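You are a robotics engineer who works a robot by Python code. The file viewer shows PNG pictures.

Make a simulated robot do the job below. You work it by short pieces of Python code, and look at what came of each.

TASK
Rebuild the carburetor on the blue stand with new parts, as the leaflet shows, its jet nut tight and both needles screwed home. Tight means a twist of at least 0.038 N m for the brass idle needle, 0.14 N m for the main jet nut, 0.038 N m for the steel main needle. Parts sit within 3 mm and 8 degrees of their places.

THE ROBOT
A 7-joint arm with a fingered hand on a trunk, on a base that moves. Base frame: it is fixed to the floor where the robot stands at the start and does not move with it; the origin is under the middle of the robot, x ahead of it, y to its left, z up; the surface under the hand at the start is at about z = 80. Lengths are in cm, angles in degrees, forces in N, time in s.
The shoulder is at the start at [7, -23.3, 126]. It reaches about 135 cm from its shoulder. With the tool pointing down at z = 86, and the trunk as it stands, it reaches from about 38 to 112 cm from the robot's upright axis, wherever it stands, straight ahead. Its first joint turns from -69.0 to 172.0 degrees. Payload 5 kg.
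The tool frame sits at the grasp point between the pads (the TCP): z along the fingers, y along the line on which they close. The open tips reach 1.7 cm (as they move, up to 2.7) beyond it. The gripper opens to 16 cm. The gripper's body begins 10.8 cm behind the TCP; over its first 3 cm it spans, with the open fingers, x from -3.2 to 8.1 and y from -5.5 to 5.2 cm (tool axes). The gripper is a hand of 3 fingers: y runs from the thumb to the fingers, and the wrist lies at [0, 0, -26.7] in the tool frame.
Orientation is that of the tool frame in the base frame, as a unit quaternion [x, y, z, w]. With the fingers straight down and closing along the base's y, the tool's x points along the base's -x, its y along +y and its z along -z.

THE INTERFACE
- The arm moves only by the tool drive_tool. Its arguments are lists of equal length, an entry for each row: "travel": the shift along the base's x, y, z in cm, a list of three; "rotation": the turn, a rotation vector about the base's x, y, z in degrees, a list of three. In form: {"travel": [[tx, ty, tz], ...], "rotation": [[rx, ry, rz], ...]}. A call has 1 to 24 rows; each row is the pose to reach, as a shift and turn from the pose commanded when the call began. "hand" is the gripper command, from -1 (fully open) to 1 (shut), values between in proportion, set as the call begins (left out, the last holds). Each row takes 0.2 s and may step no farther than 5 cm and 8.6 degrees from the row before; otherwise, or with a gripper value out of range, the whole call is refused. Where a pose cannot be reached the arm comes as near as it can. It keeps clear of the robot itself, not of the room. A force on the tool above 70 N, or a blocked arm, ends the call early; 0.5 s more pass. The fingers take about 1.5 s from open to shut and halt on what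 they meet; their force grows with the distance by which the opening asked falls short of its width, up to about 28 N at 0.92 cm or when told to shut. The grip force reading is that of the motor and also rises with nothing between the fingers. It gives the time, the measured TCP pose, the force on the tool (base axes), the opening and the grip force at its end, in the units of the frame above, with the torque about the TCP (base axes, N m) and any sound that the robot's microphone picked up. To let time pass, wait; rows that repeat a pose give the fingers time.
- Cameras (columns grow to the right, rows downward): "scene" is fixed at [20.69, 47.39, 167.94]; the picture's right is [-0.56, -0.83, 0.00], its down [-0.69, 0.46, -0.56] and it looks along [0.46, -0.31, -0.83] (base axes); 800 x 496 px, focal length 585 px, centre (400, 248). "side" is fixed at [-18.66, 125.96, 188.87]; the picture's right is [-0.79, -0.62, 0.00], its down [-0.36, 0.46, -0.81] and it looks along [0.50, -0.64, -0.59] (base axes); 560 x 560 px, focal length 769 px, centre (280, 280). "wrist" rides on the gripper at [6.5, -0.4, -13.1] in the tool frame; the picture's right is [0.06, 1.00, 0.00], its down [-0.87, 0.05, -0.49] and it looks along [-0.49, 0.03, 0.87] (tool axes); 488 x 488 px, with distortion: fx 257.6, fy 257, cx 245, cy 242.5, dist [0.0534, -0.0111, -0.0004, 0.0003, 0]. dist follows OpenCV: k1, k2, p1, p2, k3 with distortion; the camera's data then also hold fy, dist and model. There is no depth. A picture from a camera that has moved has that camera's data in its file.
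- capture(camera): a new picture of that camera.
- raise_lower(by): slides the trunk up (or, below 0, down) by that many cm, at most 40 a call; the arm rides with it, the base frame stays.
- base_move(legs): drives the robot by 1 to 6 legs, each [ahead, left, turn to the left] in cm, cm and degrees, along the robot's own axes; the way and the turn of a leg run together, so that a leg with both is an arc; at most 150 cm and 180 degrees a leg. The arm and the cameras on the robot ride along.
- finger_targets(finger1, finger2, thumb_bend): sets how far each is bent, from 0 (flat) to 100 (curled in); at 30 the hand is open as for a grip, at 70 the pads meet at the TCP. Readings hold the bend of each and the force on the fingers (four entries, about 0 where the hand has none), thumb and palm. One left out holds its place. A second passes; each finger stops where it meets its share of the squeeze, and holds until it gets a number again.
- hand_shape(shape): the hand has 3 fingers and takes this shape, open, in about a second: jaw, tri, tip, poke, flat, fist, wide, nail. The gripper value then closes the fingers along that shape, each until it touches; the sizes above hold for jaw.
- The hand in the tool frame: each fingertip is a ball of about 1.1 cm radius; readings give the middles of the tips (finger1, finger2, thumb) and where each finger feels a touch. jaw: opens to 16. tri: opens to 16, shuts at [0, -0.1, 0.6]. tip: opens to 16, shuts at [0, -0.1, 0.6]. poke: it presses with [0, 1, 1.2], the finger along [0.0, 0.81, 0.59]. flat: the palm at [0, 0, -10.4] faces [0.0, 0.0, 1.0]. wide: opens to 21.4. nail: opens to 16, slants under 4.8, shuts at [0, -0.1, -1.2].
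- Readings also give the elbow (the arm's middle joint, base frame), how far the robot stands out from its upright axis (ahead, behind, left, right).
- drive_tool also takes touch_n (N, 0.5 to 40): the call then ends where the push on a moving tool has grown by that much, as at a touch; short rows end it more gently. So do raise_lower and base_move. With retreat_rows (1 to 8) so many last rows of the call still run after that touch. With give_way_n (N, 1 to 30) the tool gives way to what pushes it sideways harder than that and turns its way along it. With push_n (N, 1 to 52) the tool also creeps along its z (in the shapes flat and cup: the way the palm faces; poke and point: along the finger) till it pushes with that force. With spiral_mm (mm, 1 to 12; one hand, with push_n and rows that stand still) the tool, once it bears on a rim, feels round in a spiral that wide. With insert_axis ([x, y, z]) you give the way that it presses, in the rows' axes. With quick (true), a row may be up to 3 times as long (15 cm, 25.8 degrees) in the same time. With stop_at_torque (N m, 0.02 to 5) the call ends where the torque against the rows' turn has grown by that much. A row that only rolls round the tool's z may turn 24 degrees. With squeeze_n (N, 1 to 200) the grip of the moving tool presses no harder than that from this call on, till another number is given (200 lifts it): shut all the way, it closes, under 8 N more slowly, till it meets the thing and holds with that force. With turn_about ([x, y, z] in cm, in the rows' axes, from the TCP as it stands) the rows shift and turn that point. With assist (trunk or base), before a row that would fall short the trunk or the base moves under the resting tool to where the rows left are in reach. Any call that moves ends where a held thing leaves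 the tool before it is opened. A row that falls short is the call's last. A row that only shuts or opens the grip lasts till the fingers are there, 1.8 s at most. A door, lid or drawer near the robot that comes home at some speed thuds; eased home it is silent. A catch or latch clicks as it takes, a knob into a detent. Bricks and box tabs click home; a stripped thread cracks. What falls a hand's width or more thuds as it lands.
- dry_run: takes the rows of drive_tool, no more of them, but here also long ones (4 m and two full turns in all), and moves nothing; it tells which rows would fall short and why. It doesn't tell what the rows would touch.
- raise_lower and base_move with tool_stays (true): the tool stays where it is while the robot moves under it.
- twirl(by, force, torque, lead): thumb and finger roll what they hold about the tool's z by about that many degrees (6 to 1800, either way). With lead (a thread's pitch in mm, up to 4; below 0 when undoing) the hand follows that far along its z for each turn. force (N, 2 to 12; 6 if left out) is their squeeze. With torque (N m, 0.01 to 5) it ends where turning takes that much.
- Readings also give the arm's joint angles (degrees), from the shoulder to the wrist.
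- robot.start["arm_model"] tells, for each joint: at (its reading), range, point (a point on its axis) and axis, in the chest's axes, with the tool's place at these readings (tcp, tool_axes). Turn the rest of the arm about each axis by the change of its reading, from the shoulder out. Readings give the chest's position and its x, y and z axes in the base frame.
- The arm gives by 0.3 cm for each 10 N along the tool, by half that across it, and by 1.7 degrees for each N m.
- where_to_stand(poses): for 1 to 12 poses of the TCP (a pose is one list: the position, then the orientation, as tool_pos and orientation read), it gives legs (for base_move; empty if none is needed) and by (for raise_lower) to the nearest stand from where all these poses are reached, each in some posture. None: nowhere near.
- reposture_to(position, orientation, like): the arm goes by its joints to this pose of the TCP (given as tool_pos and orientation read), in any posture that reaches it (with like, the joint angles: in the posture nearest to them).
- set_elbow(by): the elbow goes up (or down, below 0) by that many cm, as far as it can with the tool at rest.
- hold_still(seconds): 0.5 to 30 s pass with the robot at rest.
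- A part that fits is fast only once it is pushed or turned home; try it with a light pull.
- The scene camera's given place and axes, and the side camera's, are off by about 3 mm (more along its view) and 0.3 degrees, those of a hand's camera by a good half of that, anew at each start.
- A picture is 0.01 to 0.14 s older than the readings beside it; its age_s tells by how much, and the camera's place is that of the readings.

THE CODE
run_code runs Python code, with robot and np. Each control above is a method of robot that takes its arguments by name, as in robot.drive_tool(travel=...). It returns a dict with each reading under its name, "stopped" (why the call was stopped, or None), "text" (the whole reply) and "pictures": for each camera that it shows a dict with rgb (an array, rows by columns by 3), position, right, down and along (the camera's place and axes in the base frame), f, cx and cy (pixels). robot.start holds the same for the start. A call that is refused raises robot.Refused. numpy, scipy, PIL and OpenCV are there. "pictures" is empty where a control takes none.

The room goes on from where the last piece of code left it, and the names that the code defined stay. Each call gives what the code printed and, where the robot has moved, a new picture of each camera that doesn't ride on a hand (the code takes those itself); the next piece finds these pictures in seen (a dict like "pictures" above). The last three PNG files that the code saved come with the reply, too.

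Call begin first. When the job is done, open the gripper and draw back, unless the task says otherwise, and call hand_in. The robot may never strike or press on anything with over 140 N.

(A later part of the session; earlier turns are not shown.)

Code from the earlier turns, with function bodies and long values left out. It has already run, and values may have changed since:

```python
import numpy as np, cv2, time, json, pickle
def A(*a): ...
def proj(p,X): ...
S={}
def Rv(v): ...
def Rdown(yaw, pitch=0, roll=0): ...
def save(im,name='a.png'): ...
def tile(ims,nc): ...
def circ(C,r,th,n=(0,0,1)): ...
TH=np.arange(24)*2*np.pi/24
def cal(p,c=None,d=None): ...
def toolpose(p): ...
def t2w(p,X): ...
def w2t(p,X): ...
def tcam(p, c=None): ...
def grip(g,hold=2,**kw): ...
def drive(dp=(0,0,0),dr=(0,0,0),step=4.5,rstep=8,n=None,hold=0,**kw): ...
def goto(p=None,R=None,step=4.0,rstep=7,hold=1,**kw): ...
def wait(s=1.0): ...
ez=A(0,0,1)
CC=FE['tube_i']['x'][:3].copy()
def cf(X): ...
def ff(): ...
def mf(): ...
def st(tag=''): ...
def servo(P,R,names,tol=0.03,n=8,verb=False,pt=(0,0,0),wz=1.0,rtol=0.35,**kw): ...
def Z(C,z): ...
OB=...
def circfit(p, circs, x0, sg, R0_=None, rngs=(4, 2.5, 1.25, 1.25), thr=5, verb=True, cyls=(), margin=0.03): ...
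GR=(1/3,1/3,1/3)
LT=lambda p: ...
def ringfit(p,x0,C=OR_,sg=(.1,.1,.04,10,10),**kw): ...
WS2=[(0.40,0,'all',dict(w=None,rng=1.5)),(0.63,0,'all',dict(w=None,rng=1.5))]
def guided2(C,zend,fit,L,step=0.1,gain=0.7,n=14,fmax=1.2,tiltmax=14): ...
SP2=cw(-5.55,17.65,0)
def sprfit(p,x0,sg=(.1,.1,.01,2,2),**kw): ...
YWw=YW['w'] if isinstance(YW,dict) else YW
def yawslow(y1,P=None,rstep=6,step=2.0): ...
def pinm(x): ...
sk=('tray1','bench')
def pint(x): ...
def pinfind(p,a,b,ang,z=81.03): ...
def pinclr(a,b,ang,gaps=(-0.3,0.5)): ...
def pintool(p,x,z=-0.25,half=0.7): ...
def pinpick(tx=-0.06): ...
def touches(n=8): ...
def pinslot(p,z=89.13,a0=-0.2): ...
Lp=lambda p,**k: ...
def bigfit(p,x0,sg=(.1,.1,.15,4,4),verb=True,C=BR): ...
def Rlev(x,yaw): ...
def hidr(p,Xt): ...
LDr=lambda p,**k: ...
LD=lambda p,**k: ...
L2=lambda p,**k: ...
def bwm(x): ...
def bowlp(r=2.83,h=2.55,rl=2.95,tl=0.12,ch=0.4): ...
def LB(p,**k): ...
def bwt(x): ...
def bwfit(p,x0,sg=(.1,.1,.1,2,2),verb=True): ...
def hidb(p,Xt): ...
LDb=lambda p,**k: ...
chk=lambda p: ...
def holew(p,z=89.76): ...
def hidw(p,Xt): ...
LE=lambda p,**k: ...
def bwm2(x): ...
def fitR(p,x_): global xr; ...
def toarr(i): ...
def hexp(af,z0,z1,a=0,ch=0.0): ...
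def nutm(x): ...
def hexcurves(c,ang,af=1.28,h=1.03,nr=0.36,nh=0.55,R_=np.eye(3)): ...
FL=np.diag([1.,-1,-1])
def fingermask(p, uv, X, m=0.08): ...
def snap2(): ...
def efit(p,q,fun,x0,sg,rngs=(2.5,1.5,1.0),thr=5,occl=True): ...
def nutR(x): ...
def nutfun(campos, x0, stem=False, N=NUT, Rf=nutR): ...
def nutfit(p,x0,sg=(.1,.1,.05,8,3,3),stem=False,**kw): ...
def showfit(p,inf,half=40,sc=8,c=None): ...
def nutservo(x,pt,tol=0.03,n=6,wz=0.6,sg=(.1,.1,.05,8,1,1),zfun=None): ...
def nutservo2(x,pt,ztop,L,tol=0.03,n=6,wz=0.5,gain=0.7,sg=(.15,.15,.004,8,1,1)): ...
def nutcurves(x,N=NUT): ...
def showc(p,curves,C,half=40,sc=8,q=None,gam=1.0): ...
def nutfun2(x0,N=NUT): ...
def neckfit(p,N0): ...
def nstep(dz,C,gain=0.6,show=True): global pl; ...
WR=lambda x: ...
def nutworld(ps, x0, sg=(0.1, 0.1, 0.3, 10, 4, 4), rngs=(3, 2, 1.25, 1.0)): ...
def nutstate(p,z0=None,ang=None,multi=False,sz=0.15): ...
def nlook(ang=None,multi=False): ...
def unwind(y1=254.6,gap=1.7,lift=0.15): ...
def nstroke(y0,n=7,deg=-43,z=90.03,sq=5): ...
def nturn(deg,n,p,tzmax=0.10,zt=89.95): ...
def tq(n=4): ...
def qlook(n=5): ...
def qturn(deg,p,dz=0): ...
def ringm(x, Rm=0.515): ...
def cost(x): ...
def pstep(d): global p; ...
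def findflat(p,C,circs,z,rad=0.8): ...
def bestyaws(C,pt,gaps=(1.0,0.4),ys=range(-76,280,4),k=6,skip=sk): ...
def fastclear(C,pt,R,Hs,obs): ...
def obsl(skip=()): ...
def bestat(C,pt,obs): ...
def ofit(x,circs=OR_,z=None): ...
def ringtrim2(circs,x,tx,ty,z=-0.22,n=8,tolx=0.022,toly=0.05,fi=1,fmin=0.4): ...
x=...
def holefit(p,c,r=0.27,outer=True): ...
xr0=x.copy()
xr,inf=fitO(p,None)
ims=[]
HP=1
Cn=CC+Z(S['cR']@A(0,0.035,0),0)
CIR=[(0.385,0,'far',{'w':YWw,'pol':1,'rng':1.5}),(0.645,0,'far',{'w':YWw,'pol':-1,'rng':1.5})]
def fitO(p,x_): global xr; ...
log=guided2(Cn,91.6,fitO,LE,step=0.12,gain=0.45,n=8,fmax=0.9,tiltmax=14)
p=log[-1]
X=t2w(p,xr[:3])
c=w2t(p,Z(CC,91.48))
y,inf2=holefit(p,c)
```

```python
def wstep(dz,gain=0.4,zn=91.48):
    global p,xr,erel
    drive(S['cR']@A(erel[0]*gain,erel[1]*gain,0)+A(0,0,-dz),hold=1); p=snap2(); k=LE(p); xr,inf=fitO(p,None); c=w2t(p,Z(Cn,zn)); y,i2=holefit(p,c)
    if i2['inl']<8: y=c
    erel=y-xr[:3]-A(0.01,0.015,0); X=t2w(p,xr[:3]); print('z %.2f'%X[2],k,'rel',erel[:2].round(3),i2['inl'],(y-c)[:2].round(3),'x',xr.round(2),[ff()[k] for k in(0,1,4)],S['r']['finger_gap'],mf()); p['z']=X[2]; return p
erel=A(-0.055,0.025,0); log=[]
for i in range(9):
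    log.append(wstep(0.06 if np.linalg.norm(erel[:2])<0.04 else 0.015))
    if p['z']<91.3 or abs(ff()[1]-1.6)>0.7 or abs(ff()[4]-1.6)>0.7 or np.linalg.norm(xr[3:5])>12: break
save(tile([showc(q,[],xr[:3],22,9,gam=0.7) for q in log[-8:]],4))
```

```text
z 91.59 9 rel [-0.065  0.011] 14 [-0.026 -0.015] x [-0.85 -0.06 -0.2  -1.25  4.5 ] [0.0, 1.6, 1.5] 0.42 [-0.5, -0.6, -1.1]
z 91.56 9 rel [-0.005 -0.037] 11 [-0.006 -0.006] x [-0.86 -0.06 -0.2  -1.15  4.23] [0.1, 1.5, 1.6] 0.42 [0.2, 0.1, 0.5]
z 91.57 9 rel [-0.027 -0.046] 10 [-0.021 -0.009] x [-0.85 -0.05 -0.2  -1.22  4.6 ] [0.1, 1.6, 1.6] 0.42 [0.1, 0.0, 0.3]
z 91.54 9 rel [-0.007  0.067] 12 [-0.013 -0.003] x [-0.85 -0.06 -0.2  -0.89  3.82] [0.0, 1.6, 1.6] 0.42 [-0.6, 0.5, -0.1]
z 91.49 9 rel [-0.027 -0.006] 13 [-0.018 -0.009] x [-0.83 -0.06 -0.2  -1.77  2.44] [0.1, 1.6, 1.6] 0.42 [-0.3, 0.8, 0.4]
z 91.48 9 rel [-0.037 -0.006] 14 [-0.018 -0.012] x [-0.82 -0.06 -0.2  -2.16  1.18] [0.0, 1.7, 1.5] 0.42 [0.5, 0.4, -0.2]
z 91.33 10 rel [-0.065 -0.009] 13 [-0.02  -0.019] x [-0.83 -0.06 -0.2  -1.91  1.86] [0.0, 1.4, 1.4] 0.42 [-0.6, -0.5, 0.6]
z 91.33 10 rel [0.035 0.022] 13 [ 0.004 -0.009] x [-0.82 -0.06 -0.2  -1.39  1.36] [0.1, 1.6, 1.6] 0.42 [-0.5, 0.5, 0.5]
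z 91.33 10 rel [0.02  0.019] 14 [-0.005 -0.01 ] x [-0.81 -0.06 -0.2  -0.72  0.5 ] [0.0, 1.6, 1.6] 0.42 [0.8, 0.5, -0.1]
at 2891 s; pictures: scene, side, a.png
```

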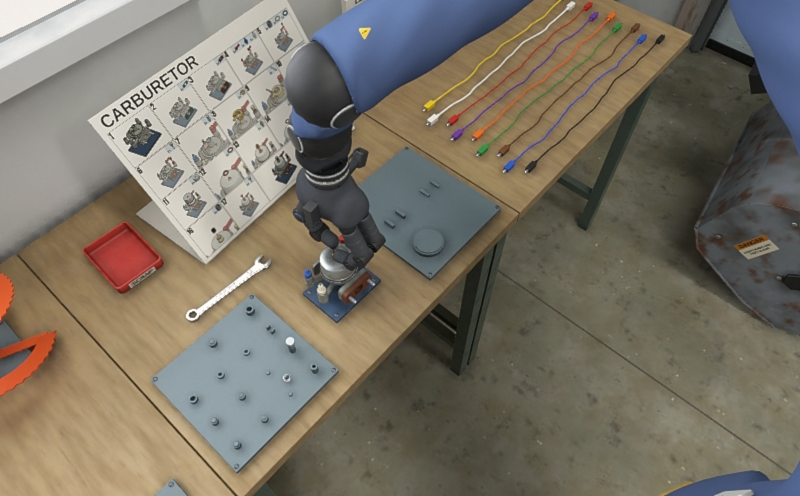

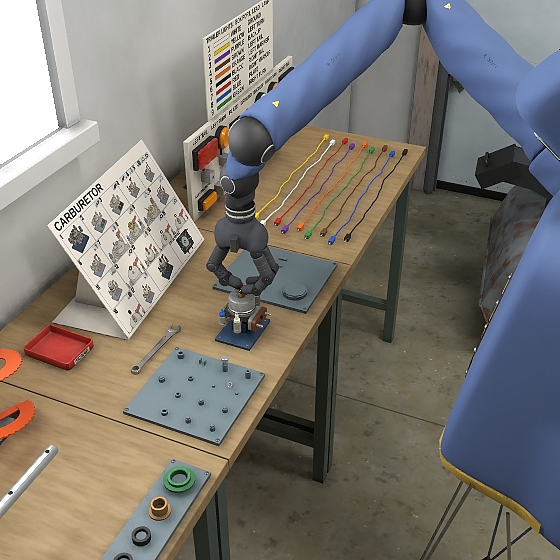

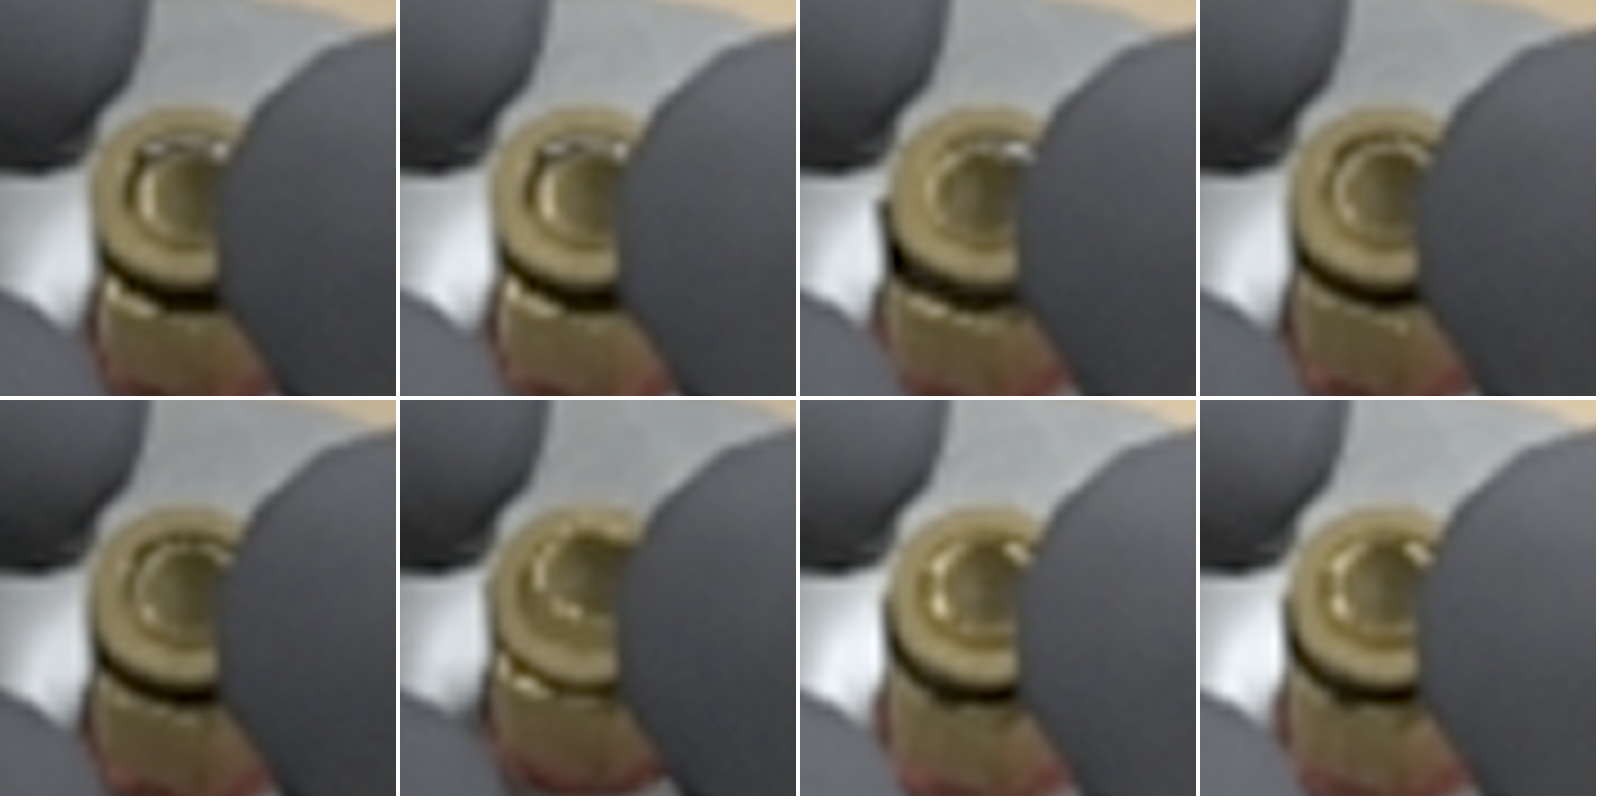

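```python
wstep(0.06)
grip(1.5,hold=3,squeeze_n=8); st(); drive(A(0,0,1.5),step=0.5); drive(S['cR']@A(-0.8,0,0),hold=1)
p=snap2(); LE(p); p1=p
yawslow(200,S['cp'],rstep=8); drive(hold=1); p2=snap2(); LE(p2)
for q in (p1,p2):
    c=w2t(q,Z(CC,91.48)); y,i2=holefit(q,c); x,inf=ringfit(q,A(*(w2t(q,Z(CC,91.22))+y-c),0,0),WS2,sg=(.05,.05,.02,6,6),verb=False); print(y-c,cf(t2w(q,x[:3]-(y-c))),x,len(inf['good']))
save(tile([showc(q,[circ(Z(CC,91.48),0.355,TH),circ(Z(CC,91.22),0.645,TH)],Z(CC,91),30,12,q=cal(q),gam=0.8) for q in (p1,p2)],2))
```

```text
z 91.33 10 rel [0.018 0.019] 13 [ 0.    -0.009] x [-0.81 -0.06 -0.2  -1.37 -0.21] [0.0, 1.6, 1.6] 0.42 [-0.1, -0.3, 0.4]
 z 91.11 gap 1.36 gf 0.0 ff [0.0, 0.0, 0.1, 0.0, 0.0, 0.1] F [-0.06, 0.12, -0.13] T [0.03, 0.01, 0.01] tips [[1.45, 1.84, -1.24], [-1.49, 1.8, -1.18], [-0.01, -1.94, -1.3]]  
[-0.016  0.038 -0.   ] [ 0.039 -0.001 91.223] [-0.077 -0.104  1.406 -5.155 -4.862] 29
[-0.02  -0.022 -0.   ] [ 0.023  0.023 91.219] [  0.062  -0.022   1.303   8.721 -12.23 ] 30
at 2898 s; pictures: scene, side, a.png
```

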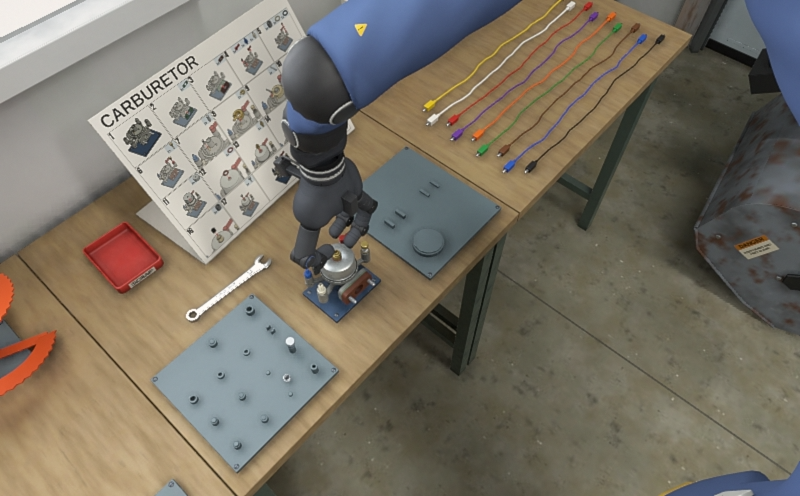

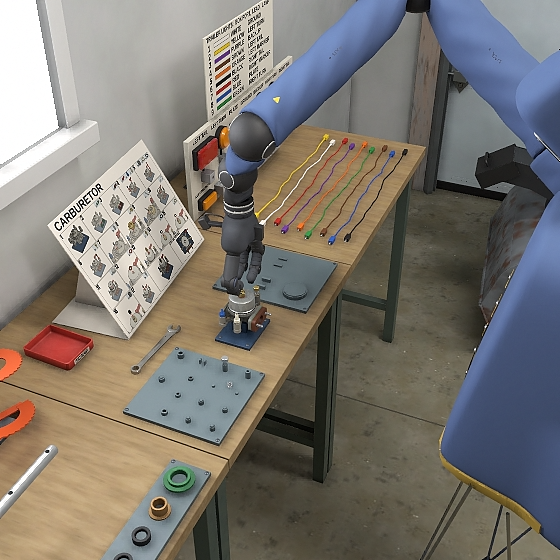

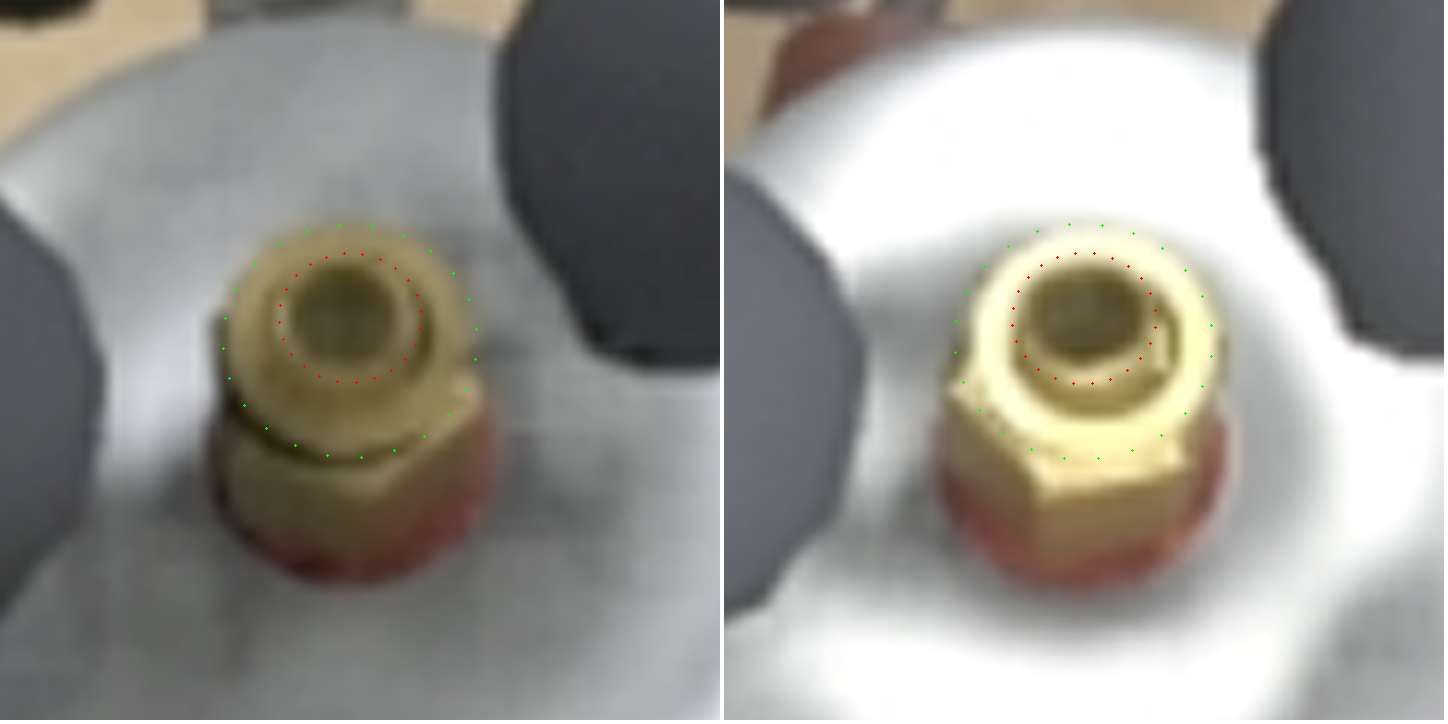

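```python
OB['nutW']=('cyl',CC.copy(),0.68,91.25,89.8)
print({k:(cf(o[1]).round(2)[:2],o[2],o[3]) for k,o in OB.items() if o[0]=='cyl' and o[1][1]>35 and o[1][0]<70})
for pt in (A(0.78,0,-0.12),A(-0.78,0,-0.12)):
    print(bestyaws(SP2,pt,gaps=(0.9,0.35),ys=range(-76,280,3),k=8,skip=sk+('sp2',)))
```

```text
{'steelN': (array([-2.61, 13.7 ]), 0.74, 84.35), 'p2': (array([-2.55, 29.39]), 0.51, 81.8), 'p3': (array([-2.55, 24.18]), 0.51, 81.8), 'p4': (array([-2.55, 18.98]), 0.3, 81.28), 'p5': (array([-7.75, 29.39]), 0.51, 81.8), 'p6': (array([-7.75, 24.18]), 0.51, 81.8), 'p7': (array([-7.75, 18.98]), 0.3, 81.28), 'sp2': (array([-5.55, 17.65]), 0.53, 81.9), 'fnH': (array([ 2.64, 18.98]), 0.55, 81.45), 'cH': (array([ 2.66, 29.39]), 0.67, 81.66), 'bH': (array([ 2.65, 24.18]), 0.57, 81.68), 'brH': (array([-7.75, 13.78]), 0.56, 82.65), 'p5t': (array([-7.75, 29.39]), 0.34, 82.08), 'p2t': (array([-2.55, 29.39]), 0.34, 82.08), 'p6t': (array([-7.75, 24.18]), 0.34, 82.08), 'p3t': (array([-2.55, 24.18]), 0.34, 82.08)}
[(0.32, 86, 'p4', 2), (0.26, 83, 'p7', 0), (0.25, 89, 'p4', 2), (0.19, 92, 'p4', 2), (0.18, 80, 'p7', 0), (0.17, -55, 'p4', 0), (0.13, -58, 'p4', 0), (0.12, 95, 'p4', 2)]
[(0.17, -49, 'p7', 2), (0.14, -46, 'p4', 1), (0.12, -52, 'p7', 2), (0.11, -43, 'p4', 1), (0.1, -31, 'p4', 1), (0.09, -34, 'p4', 1), (0.09, -40, 'p4', 1), (0.08, -37, 'p4', 1)]
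at 2898 s; pictures: none, as the robot has not moved
```

```python
P=S['cp'].copy(); goto(A(P[0],P[1],95.5),step=2.5); grip(0.95,hold=3)
R=Rdown(86); ps_=A(0.78,0,-0.12); yawslow(86,Z(SP2,95.5)-R@ps_,rstep=8,step=3); goto(Z(SP2,84.2)-R@ps_,R,step=3); st()
RZ=80.9
p=servo(Z(SP2,RZ),R,LT,pt=A(0.78,0,2.0),tol=0.06,wz=0.5,n=3)
p=snap2(); print(LT(p)); x,inf=sprfit(p,A(*w2t(p,Z(SP2,RZ)),0,0),verb=False); print(x,len(inf['good']),t2w(p,x[:3]),SP2)
def sprc(x): 
    Rr=Rv(A(x[3],x[4],0)); return [circ(x[:3],0.52,TH,Rr@ez),circ(x[:3]-Rr@A(0,0,0.85),0.52,TH,Rr@ez)]
save(showc(p,sprc(x),x[:3],60,7,gam=0.8))
```

```text
z 84.0 gap 1.05 gf 0.1 ff [0.0, 0.0, 0.0, 0.1, 0.0, 0.1] F [0.2, -0.2, 0.8] T [0.0, 0.05, 0.0] tips [[1.55, 1.64, -1.13], [-1.48, 1.48, -1.26], [0.02, -1.65, -1.22]]  
servo end [ 0.01  -0.004 -0.021] [ 0.043 -0.229 -0.006] it 1 n 3
3
[ 0.764  0.007  2.02  -1.764 -1.126] 33 [58.865 43.178 80.901] [58.881 43.158  0.   ]
at 2906 s; pictures: scene, side, a.png
```

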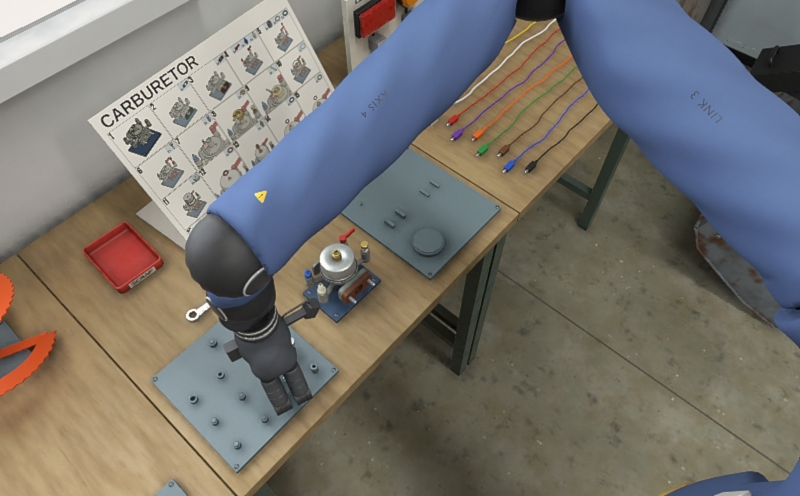

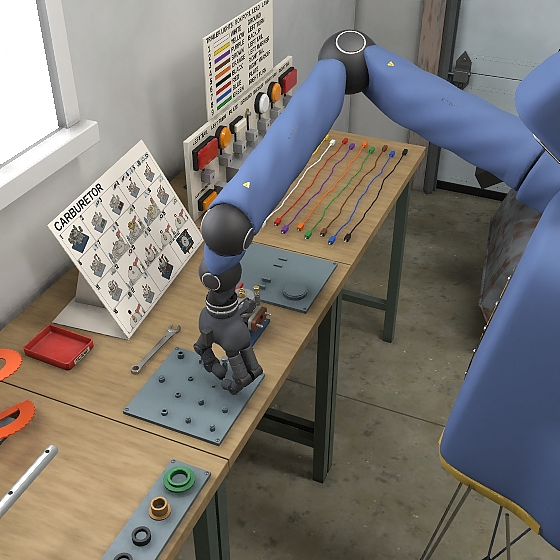

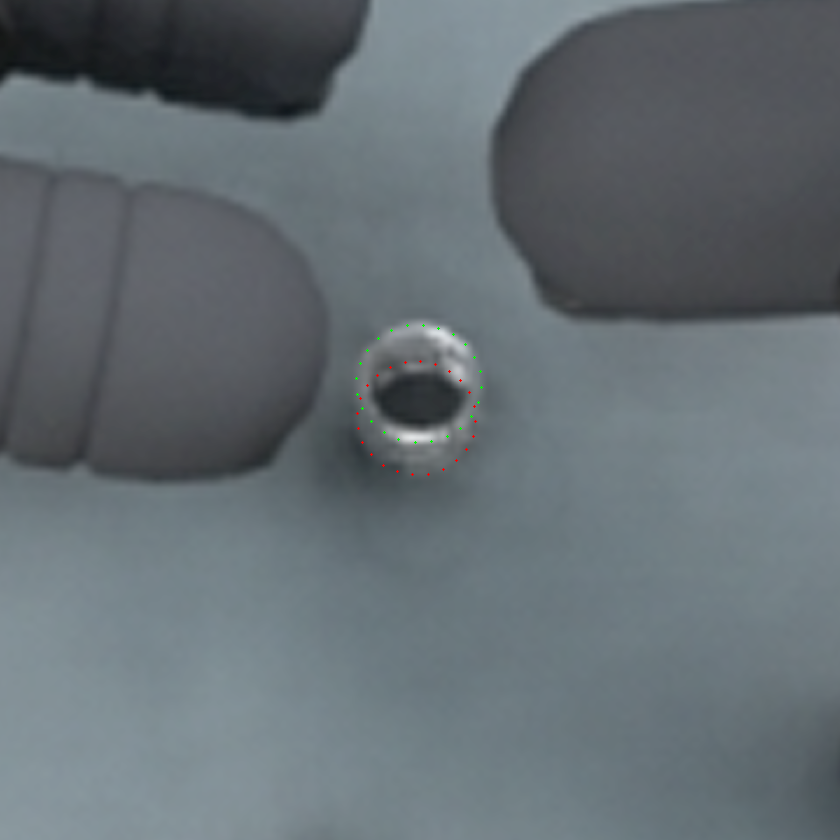

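```python
def sprservo(x,pt,tol=0.03,n=6,gain=0.65):
    for i in range(n):
        p=snap2(); k=LT(p); x=x.copy(); zz=w2t(p,Z(t2w(p,x[:3]),80.9))[2]; x[2]=zz; x[3:]=0
        x,inf=sprfit(p,x,sg=(.12,.12,.004,.5,.5),verb=False); e=x[:3]-A(pt); print('  spr',x[:3].round(3),len(inf['good']),k,ff(),S['r']['tool_pos'][2])
        if np.linalg.norm(e*A(1,0.6,0.4))<tol or i==n-1: break
        d=e*gain; drive(S['cR']@d,step=0.4,hold=1); x[:3]-=d
    return p,x
drive(A(0,0,-0.9),step=0.45,hold=1); x[2]-=0.9
p,x=sprservo(x,(0.79,0,1.0),tol=0.06,n=3)
drive(A(0,0,-0.6),step=0.3,hold=1); x[2]-=0.6
p,x=sprservo(x,(0.79,0,0.2),tol=0.03,n=7); log=[p]; xs=[x.copy()]
save(showc(p,sprc(x),x[:3],40,9,gam=0.8))
```

```text
spr [ 0.705 -0.006  1.086] 33 3 [0.0, 0.0, 0.0, 0.0, 0.0, 0.1] 82.14
  spr [ 0.833 -0.039  1.086] 42 4 [0.0, 0.1, 0.1, 0.0, 0.0, 0.0] 81.96
  spr [ 0.836 -0.074  0.422] 36 3 [0.0, 0.0, 0.1, 0.0, 0.1, 0.0] 81.46
  spr [0.835 0.087 0.315] 38 4 [0.0, 0.0, 0.0, 0.0, 0.0, 0.0] 81.29
  spr [ 0.774 -0.053  0.198] 40 3 [0.1, 0.0, 0.0, 0.1, 0.0, 0.0] 81.21
  spr [0.823 0.024 0.244] 33 3 [0.0, 0.0, 0.1, 0.0, 0.0, 0.0] 81.2
  spr [0.83  0.005 0.241] 32 3 [0.1, 0.0, 0.1, 0.1, 0.1, 0.1] 81.19
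  spr [ 0.703 -0.029  0.137] 37 3 [0.0, 0.1, 0.0, 0.0, 0.0, 0.0] 80.99
  spr [ 0.835 -0.058  0.216] 37 4 [0.1, 0.0, 0.1, 0.0, 0.1, 0.0] 81.1
at 2911 s; pictures: scene, side, a.png
```

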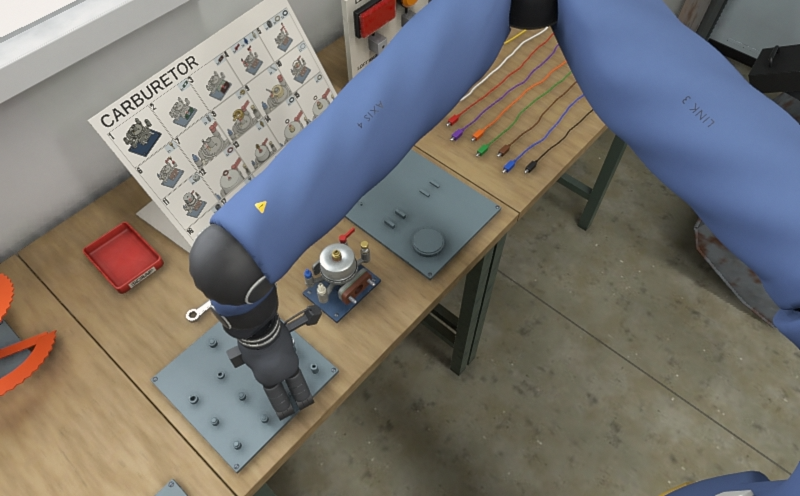

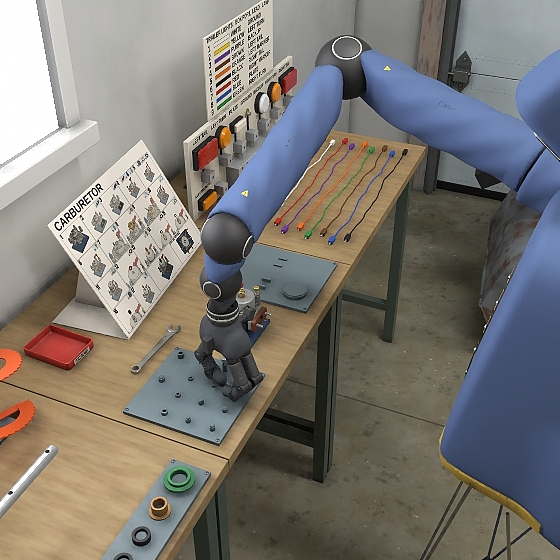

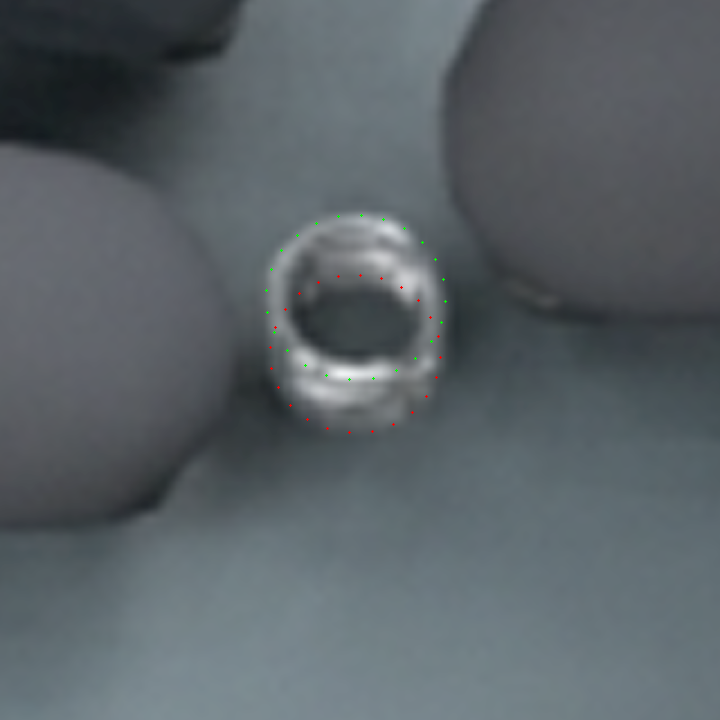

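```python
p,x=sprservo(x,(0.795,-0.01,0.2),tol=0.033,n=9,gain=0.4); log=[p]; xs=[x.copy()]
def sfit(x,sz=0.03):
    p=snap2(); x,inf=sprfit(p,x,sg=(.08,.08,sz,4,4),verb=False); print('  spr',x.round(3),len(inf['good']),[ff()[k] for k in(0,1,4)],S['r']['finger_gap'],[t for t in S['r'].get('touch',[]) if t]); return p,x
if abs(x[0]-0.795)<0.03:
    grip(0.34,hold=3,squeeze_n=4); st(); p,x=sfit(x,0.01); log.append(p); xs.append(x.copy())
save(tile([showc(q,sprc(xx_),A(0.78,0,-0.2),28,10,gam=0.8) for q,xx_ in zip(log,xs)],2))
```

```text
spr [ 0.834 -0.06   0.229] 35 3 [0.1, 0.0, 0.1, 0.0, 0.1, 0.0] 81.1
  spr [ 0.846 -0.056  0.197] 35 4 [0.0, 0.1, 0.0, 0.0, 0.0, 0.0] 81.09
  spr [0.744 0.045 0.22 ] 43 3 [0.0, 0.1, 0.0, 0.0, 0.0, 0.2] 81.24
  spr [0.753 0.042 0.222] 41 3 [0.0, 0.0, 0.0, 0.0, 0.0, 0.0] 81.24
  spr [ 0.781 -0.044  0.237] 40 4 [0.0, 0.0, 0.1, 0.0, 0.0, 0.0] 81.19
 z 81.19 gap 0.37 gf 0.0 ff [0.1, 0.0, 0.1, 0.0, 0.1, 0.0] F [0.27, -0.23, 0.05] T [0.0, 0.03, 0.01] tips [[1.5, 1.23, -1.23], [-1.41, 1.13, -1.2], [0.08, -1.43, -1.26]]  
  spr [ 0.823  0.024  0.237 -1.285 -0.363] 23 [0.1, 0.0, 0.1] 0.37 []
at 2915 s; pictures: scene, side, a.png
```

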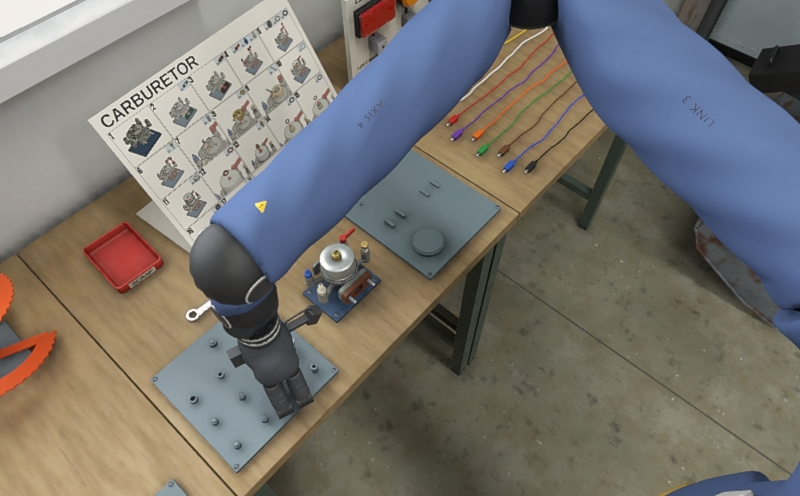

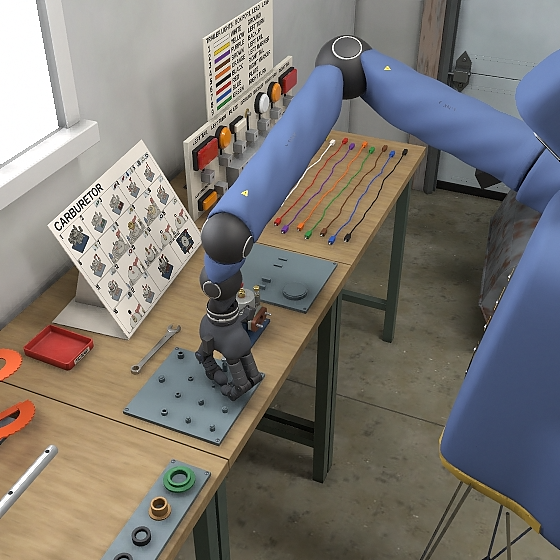

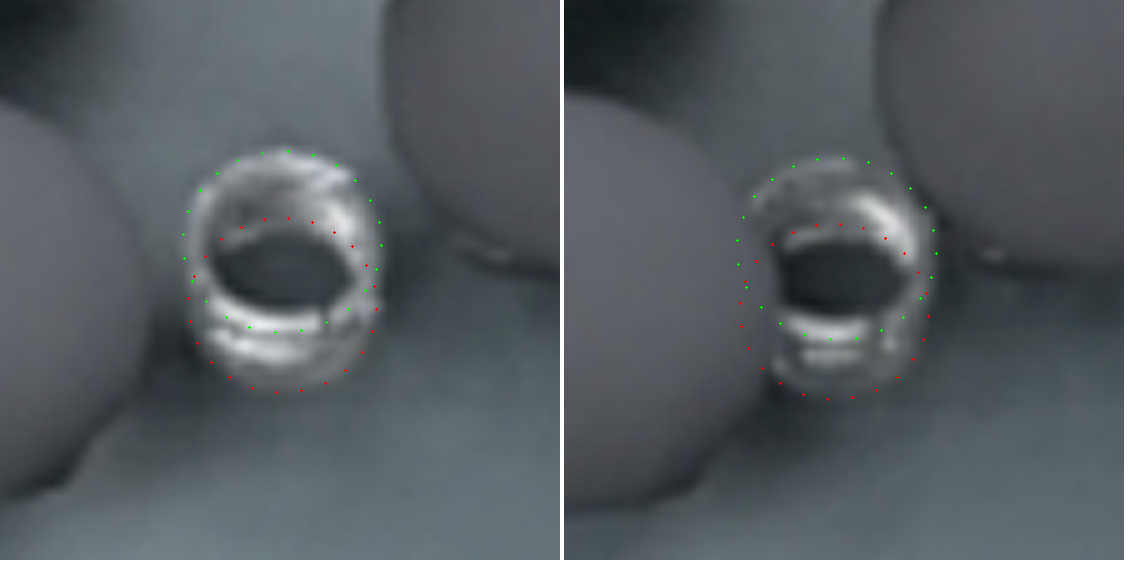

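```python
drive(hand=1,hold=4,squeeze_n=2); st(); p,x=sfit(x,0.01); log=[p]; xs=[x.copy()]
if ff()[0]>0.5 and ff()[4]>0.5:
    drive(A(0,0,0.3),step=0.15,hold=1); p,x=sfit(x); log.append(p); xs.append(x.copy())
    wait(1.0); p,x=sfit(x); log.append(p); xs.append(x.copy())
save(tile([showc(q,sprc(xx_),A(0.78,0,-0.2),28,10,gam=0.8) for q,xx_ in zip(log,xs)],3))
```

```text
z 81.19 gap 0.05 gf 1.7 ff [2.1, 0.0, 0.1, 0.1, 1.9, 0.0] F [0.3, -0.05, 0.05] T [0.02, 0.04, 0.01] tips [[1.52, 1.21, -1.09], [-1.52, 0.84, -1.21], [0.04, -1.27, -1.32]]  {'touch': [[1.05, 0.53, -0.44], None, [0.72, -0.46, -0.19]]}
  spr [ 0.829  0.093  0.238 -2.977 -3.831] 20 [2.1, 0.0, 1.9] 0.05 [[1.05, 0.53, -0.44], [0.72, -0.46, -0.19]]
  spr [ 0.825  0.059  0.242 -0.432 -4.934] 20 [2.0, 0.0, 1.8] 0.05 [[1.13, 0.5, -0.39], [0.68, -0.5, -0.17]]
  spr [ 0.823  0.059  0.245 -0.371 -4.988] 20 [2.1, 0.1, 1.8] 0.05 [[1.05, 0.51, -0.42], [0.73, -0.47, -0.18]]
at 2918 s; pictures: scene, side, a.png
```

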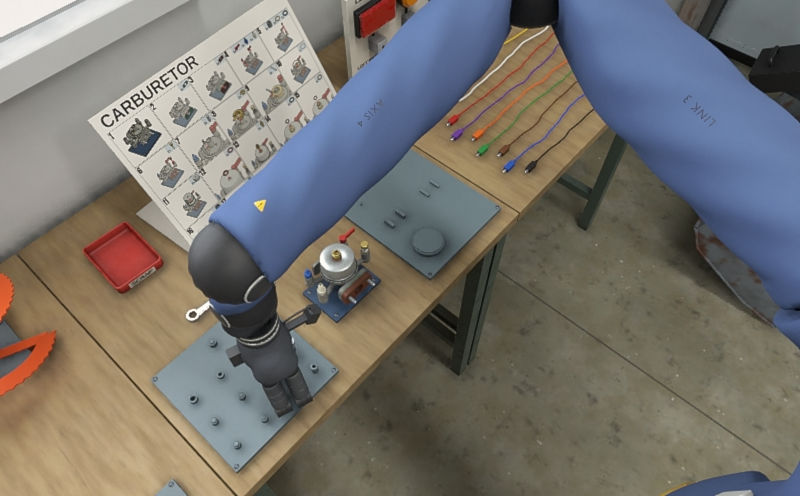

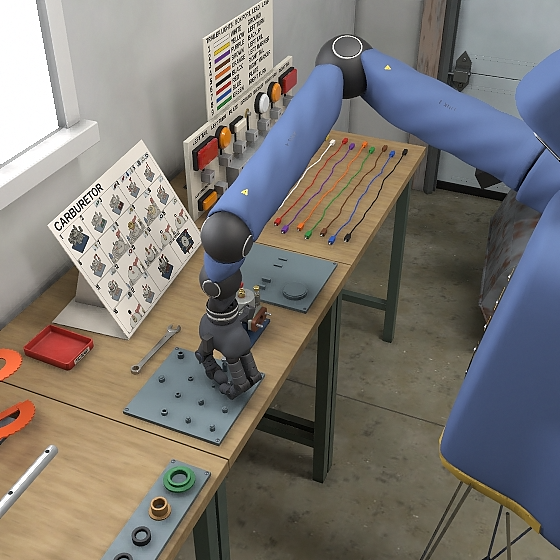

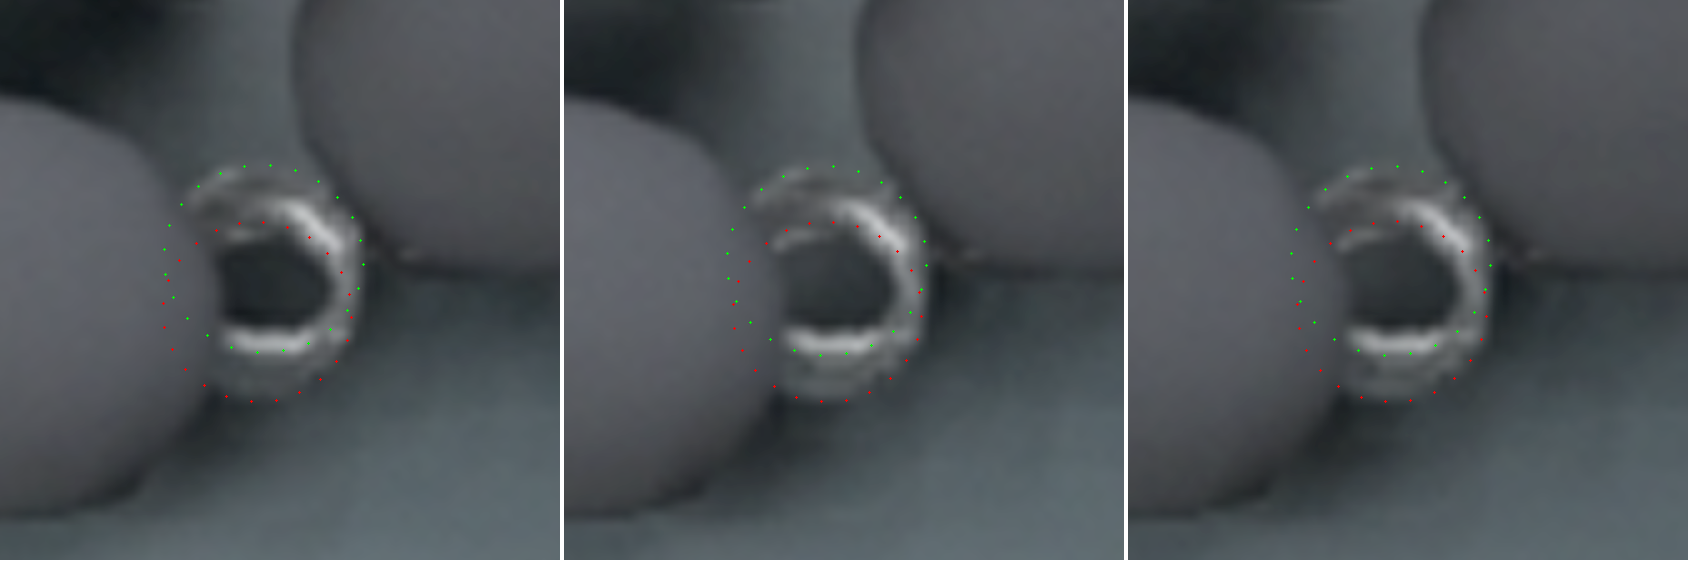

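```python
OB.pop('sp2',None)
P=S['cp'].copy(); goto(A(P[0],P[1],84),step=1.0); p,x=sfit(x)
goto(A(P[0],P[1],95),step=2.0); p,x=sfit(x); xsp=x.copy()
Rs=Rdown(114)@Rv(A(xsp[3],xsp[4],0)).T; print(Rs@Rv(A(xsp[3],xsp[4],0))@ez)
goto(Z(CC,94.8)-Rs@xsp[:3],Rs,step=2.5,rstep=5); goto(Z(CC,93.3)-Rs@xsp[:3],Rs,step=1); drive(hold=1)
p,x=sfit(xsp,0.005); print(LE(p)); X=t2w(p,xsp[:3]); print(cf(X))
def holefit(p,c,r=0.27):
    Rt=toolpose(p)[1]; th=np.radians(np.arange(0,360,15)); U=np.c_[np.cos(th),np.sin(th),0*th]; T=np.c_[-U[:,1],U[:,0],0*th]
    M=Rt.T@FL; U=U@M.T; T=T@M.T
    f=lambda x:(x[:3]+U*r,T,np.tile(GR,(24,1)),np.full(24,1),np.ones(24,bool))
    return efit(p,tcam(p),f,c,A(.06,.06,.003),rngs=(2.0,1.25,1.0),thr=4)
c=w2t(p,Z(CC,91.48)); y,i2=holefit(p,c); print(y-c,i2['inl']); Cn=Z(t2w(p,y),0); print(Cn-CC)
save(showc(p,[np.array([w2t(p,u) for u in circ(Z(Cn,91.48),0.355,TH)])]+sprc(xsp),c,40,10,gam=0.7))
```

```text
spr [ 0.809  0.04   0.239 -1.324 -6.712] 21 [2.0, 0.0, 2.0] 0.05 [[1.02, 0.51, -0.37], [0.76, -0.51, -0.17]]
  spr [ 0.814  0.04   0.238  0.609 -5.911] 19 [2.0, 0.0, 2.0] 0.05 [[1.09, 0.55, -0.43], [0.7, -0.57, -0.2]]
[-0.  0. -1.]
  spr [  0.714   0.072   0.237  -3.797 -13.314] 16 [2.0, 0.0, 1.9] 0.05 [[1.03, 0.57, -0.42], [0.71, -0.54, -0.19]]
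6
[-0.004 -0.01  93.292]
[0.027 0.032 0.   ] 11
[-0.019 -0.038  0.   ]
at 2925 s; pictures: scene, side, a.png
```

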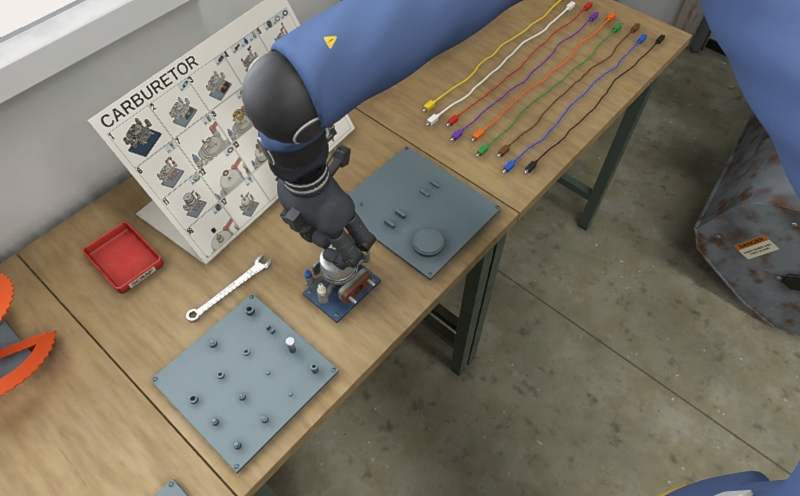

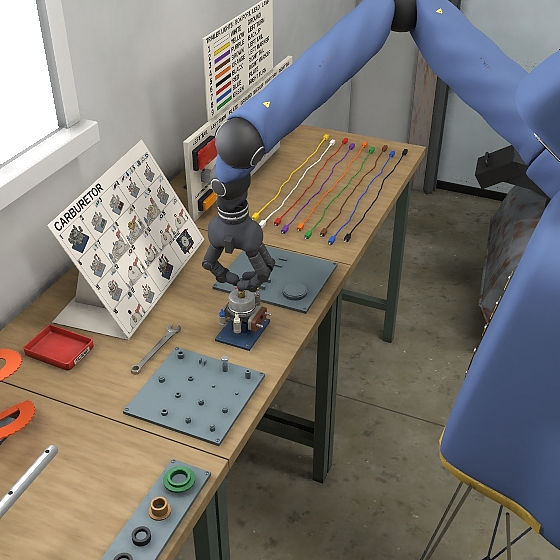

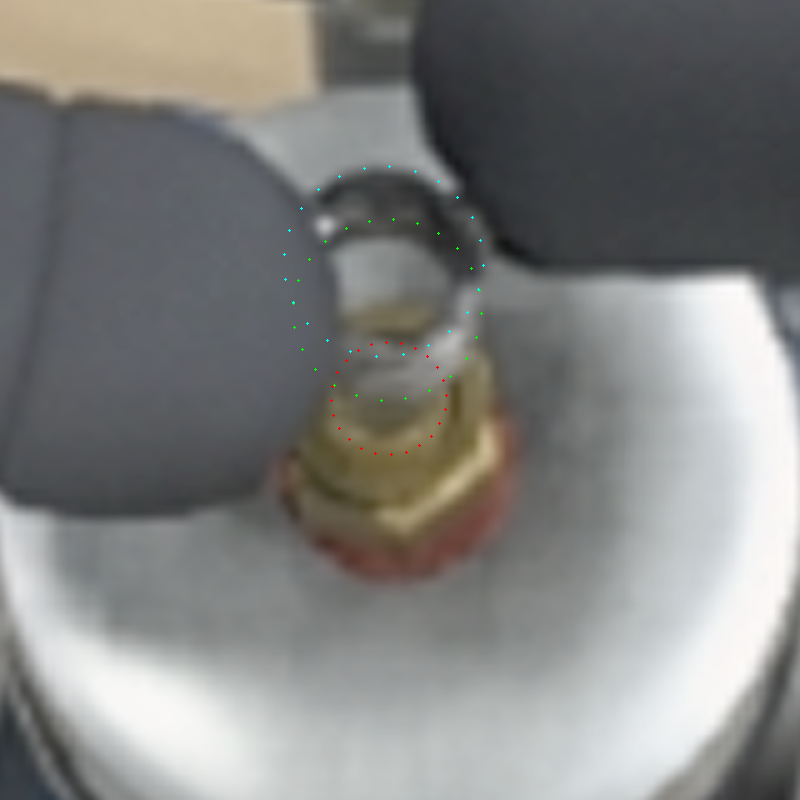

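```python
Cn=CC+Z(Rdown(114)@A(-0.01,0.028,0),0)
TOPC=[(0.52,0.79,'far',{'w':None,'rng':1.5})]
def topfit(p):
    # far rim of the top coil: shows any shift or tilt in the hand
    x,inf=circfit(p,TOPC,xsp,(.06,.06,.002,.1,.1),rngs=(1.5,1.25),verb=False); return x[:2]-xsp[:2]
t0=topfit(p); print(t0)
def sstep(dz,gain=0.45):
    global p,X
    e=(Cn-X)*A(1,1,0); drive(e*gain*(np.linalg.norm(e)>0.02)+A(0,0,-dz),step=0.5,hold=1); p=snap2(); k=LE(p); X=t2w(p,xsp[:3]); p['d']=topfit(p)-t0; p['e']=(Cn-X)[:2]
    print('z %.2f'%X[2],k,'e',p['e'].round(3),'top d',p['d'].round(3),[ff()[k] for k in(0,1,4)],S['r']['finger_gap'],mf(),[t for t in S['r'].get('touch',[]) if t]); return p
log=[sstep(1.2,0.9),sstep(0.2)]
for i in range(8):
    if X[2]<91.64 and np.linalg.norm(p['e'])<0.035: break
    log.append(sstep(float(np.clip((X[2]-91.58)*0.7,0,0.12))))
save(tile([showc(q,[np.array([w2t(q,u) for u in circ(Z(Cn,91.48),0.355,TH)])]+sprc(xsp),xsp[:3],26,10,gam=0.7) for q in log[-3:]],3))
```

```text
[-0.015 -0.012]
z 92.07 5 e [ 0.01  -0.062] top d [-0.001  0.003] [1.8, 0.1, 1.9] 0.05 [-0.7, 0.3, -0.4] [[1.1, 0.41, -0.4], [0.66, -0.51, -0.15]]
z 91.86 6 e [ 0.068 -0.013] top d [-0.002  0.002] [1.9, 0.0, 1.7] 0.05 [-1.0, 0.7, 0.6] [[1.13, 0.54, -0.45], [0.68, -0.47, -0.18]]
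z 91.74 5 e [-0.025 -0.06 ] top d [-0.003  0.002] [1.9, 0.0, 1.9] 0.05 [0.4, -0.4, -0.2] [[1.12, 0.55, -0.4], [0.76, -0.5, -0.16]]
z 91.56 6 e [-0.013  0.002] top d [0.002 0.02 ] [1.9, 0.1, 1.9] 0.05 [0.6, -0.3, 0.2] [[1.11, 0.57, -0.34], [0.76, -0.51, -0.23]]
Traceback (most recent call last):
  File "code366", line 16, in <module>
    save(tile([showc(q,[np.array([w2t(q,u) for u in circ(Z(Cn,91.48),0.355,TH)])]+sprc(xsp),xsp[:3],26,10,gam=0.7) for q in log[-3:]],3))
                                  ~~~^^^^^
ValueError: Expected `rot_vec` to have shape (3,) or (N, 3), got (0,)
at 2927 s; pictures: scene, side
```

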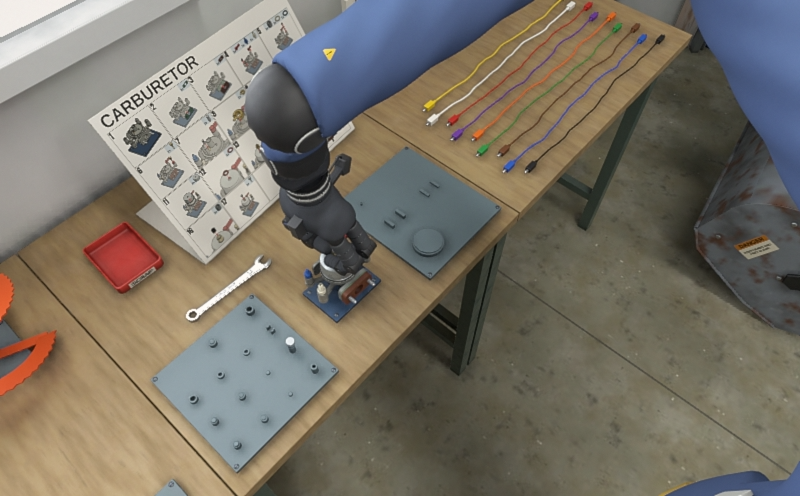

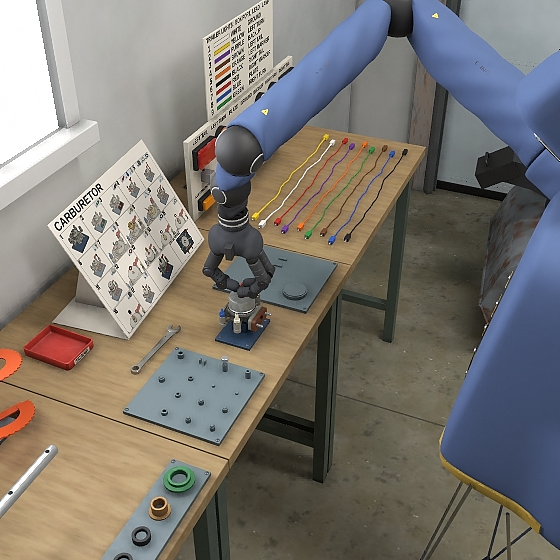

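```python
def sstep(dz,gain=0.45):
    global p,X
    e=(Cn-X)*A(1,1,0); drive(e*gain*(np.linalg.norm(e)>0.02)+A(0,0,-dz),step=0.5,hold=1); p=snap2(); k=LE(p); X=t2w(p,xsp[:3]); p['td']=topfit(p)-t0; p['e']=(Cn-X)[:2]
    print('z %.2f'%X[2],k,'e',p['e'].round(3),'top d',p['td'].round(3),[ff()[k] for k in(0,1,4)],S['r']['finger_gap'],mf(),[t for t in S['r'].get('touch',[]) if t]); return p
p=snap2(); print(LE(p)); X=t2w(p,xsp[:3]); print(cf(X))
save(tile([showc(p,[np.array([w2t(p,u) for u in circ(Z(Cn,91.48),0.355,TH)])]+sprc(xsp),xsp[:3],26,12,gam=0.7),showc(p,[],xsp[:3],26,12,gam=0.7)],2))
```

```text
5
[-0.015 -0.001 91.573]
at 2927 s; pictures: a.png
```

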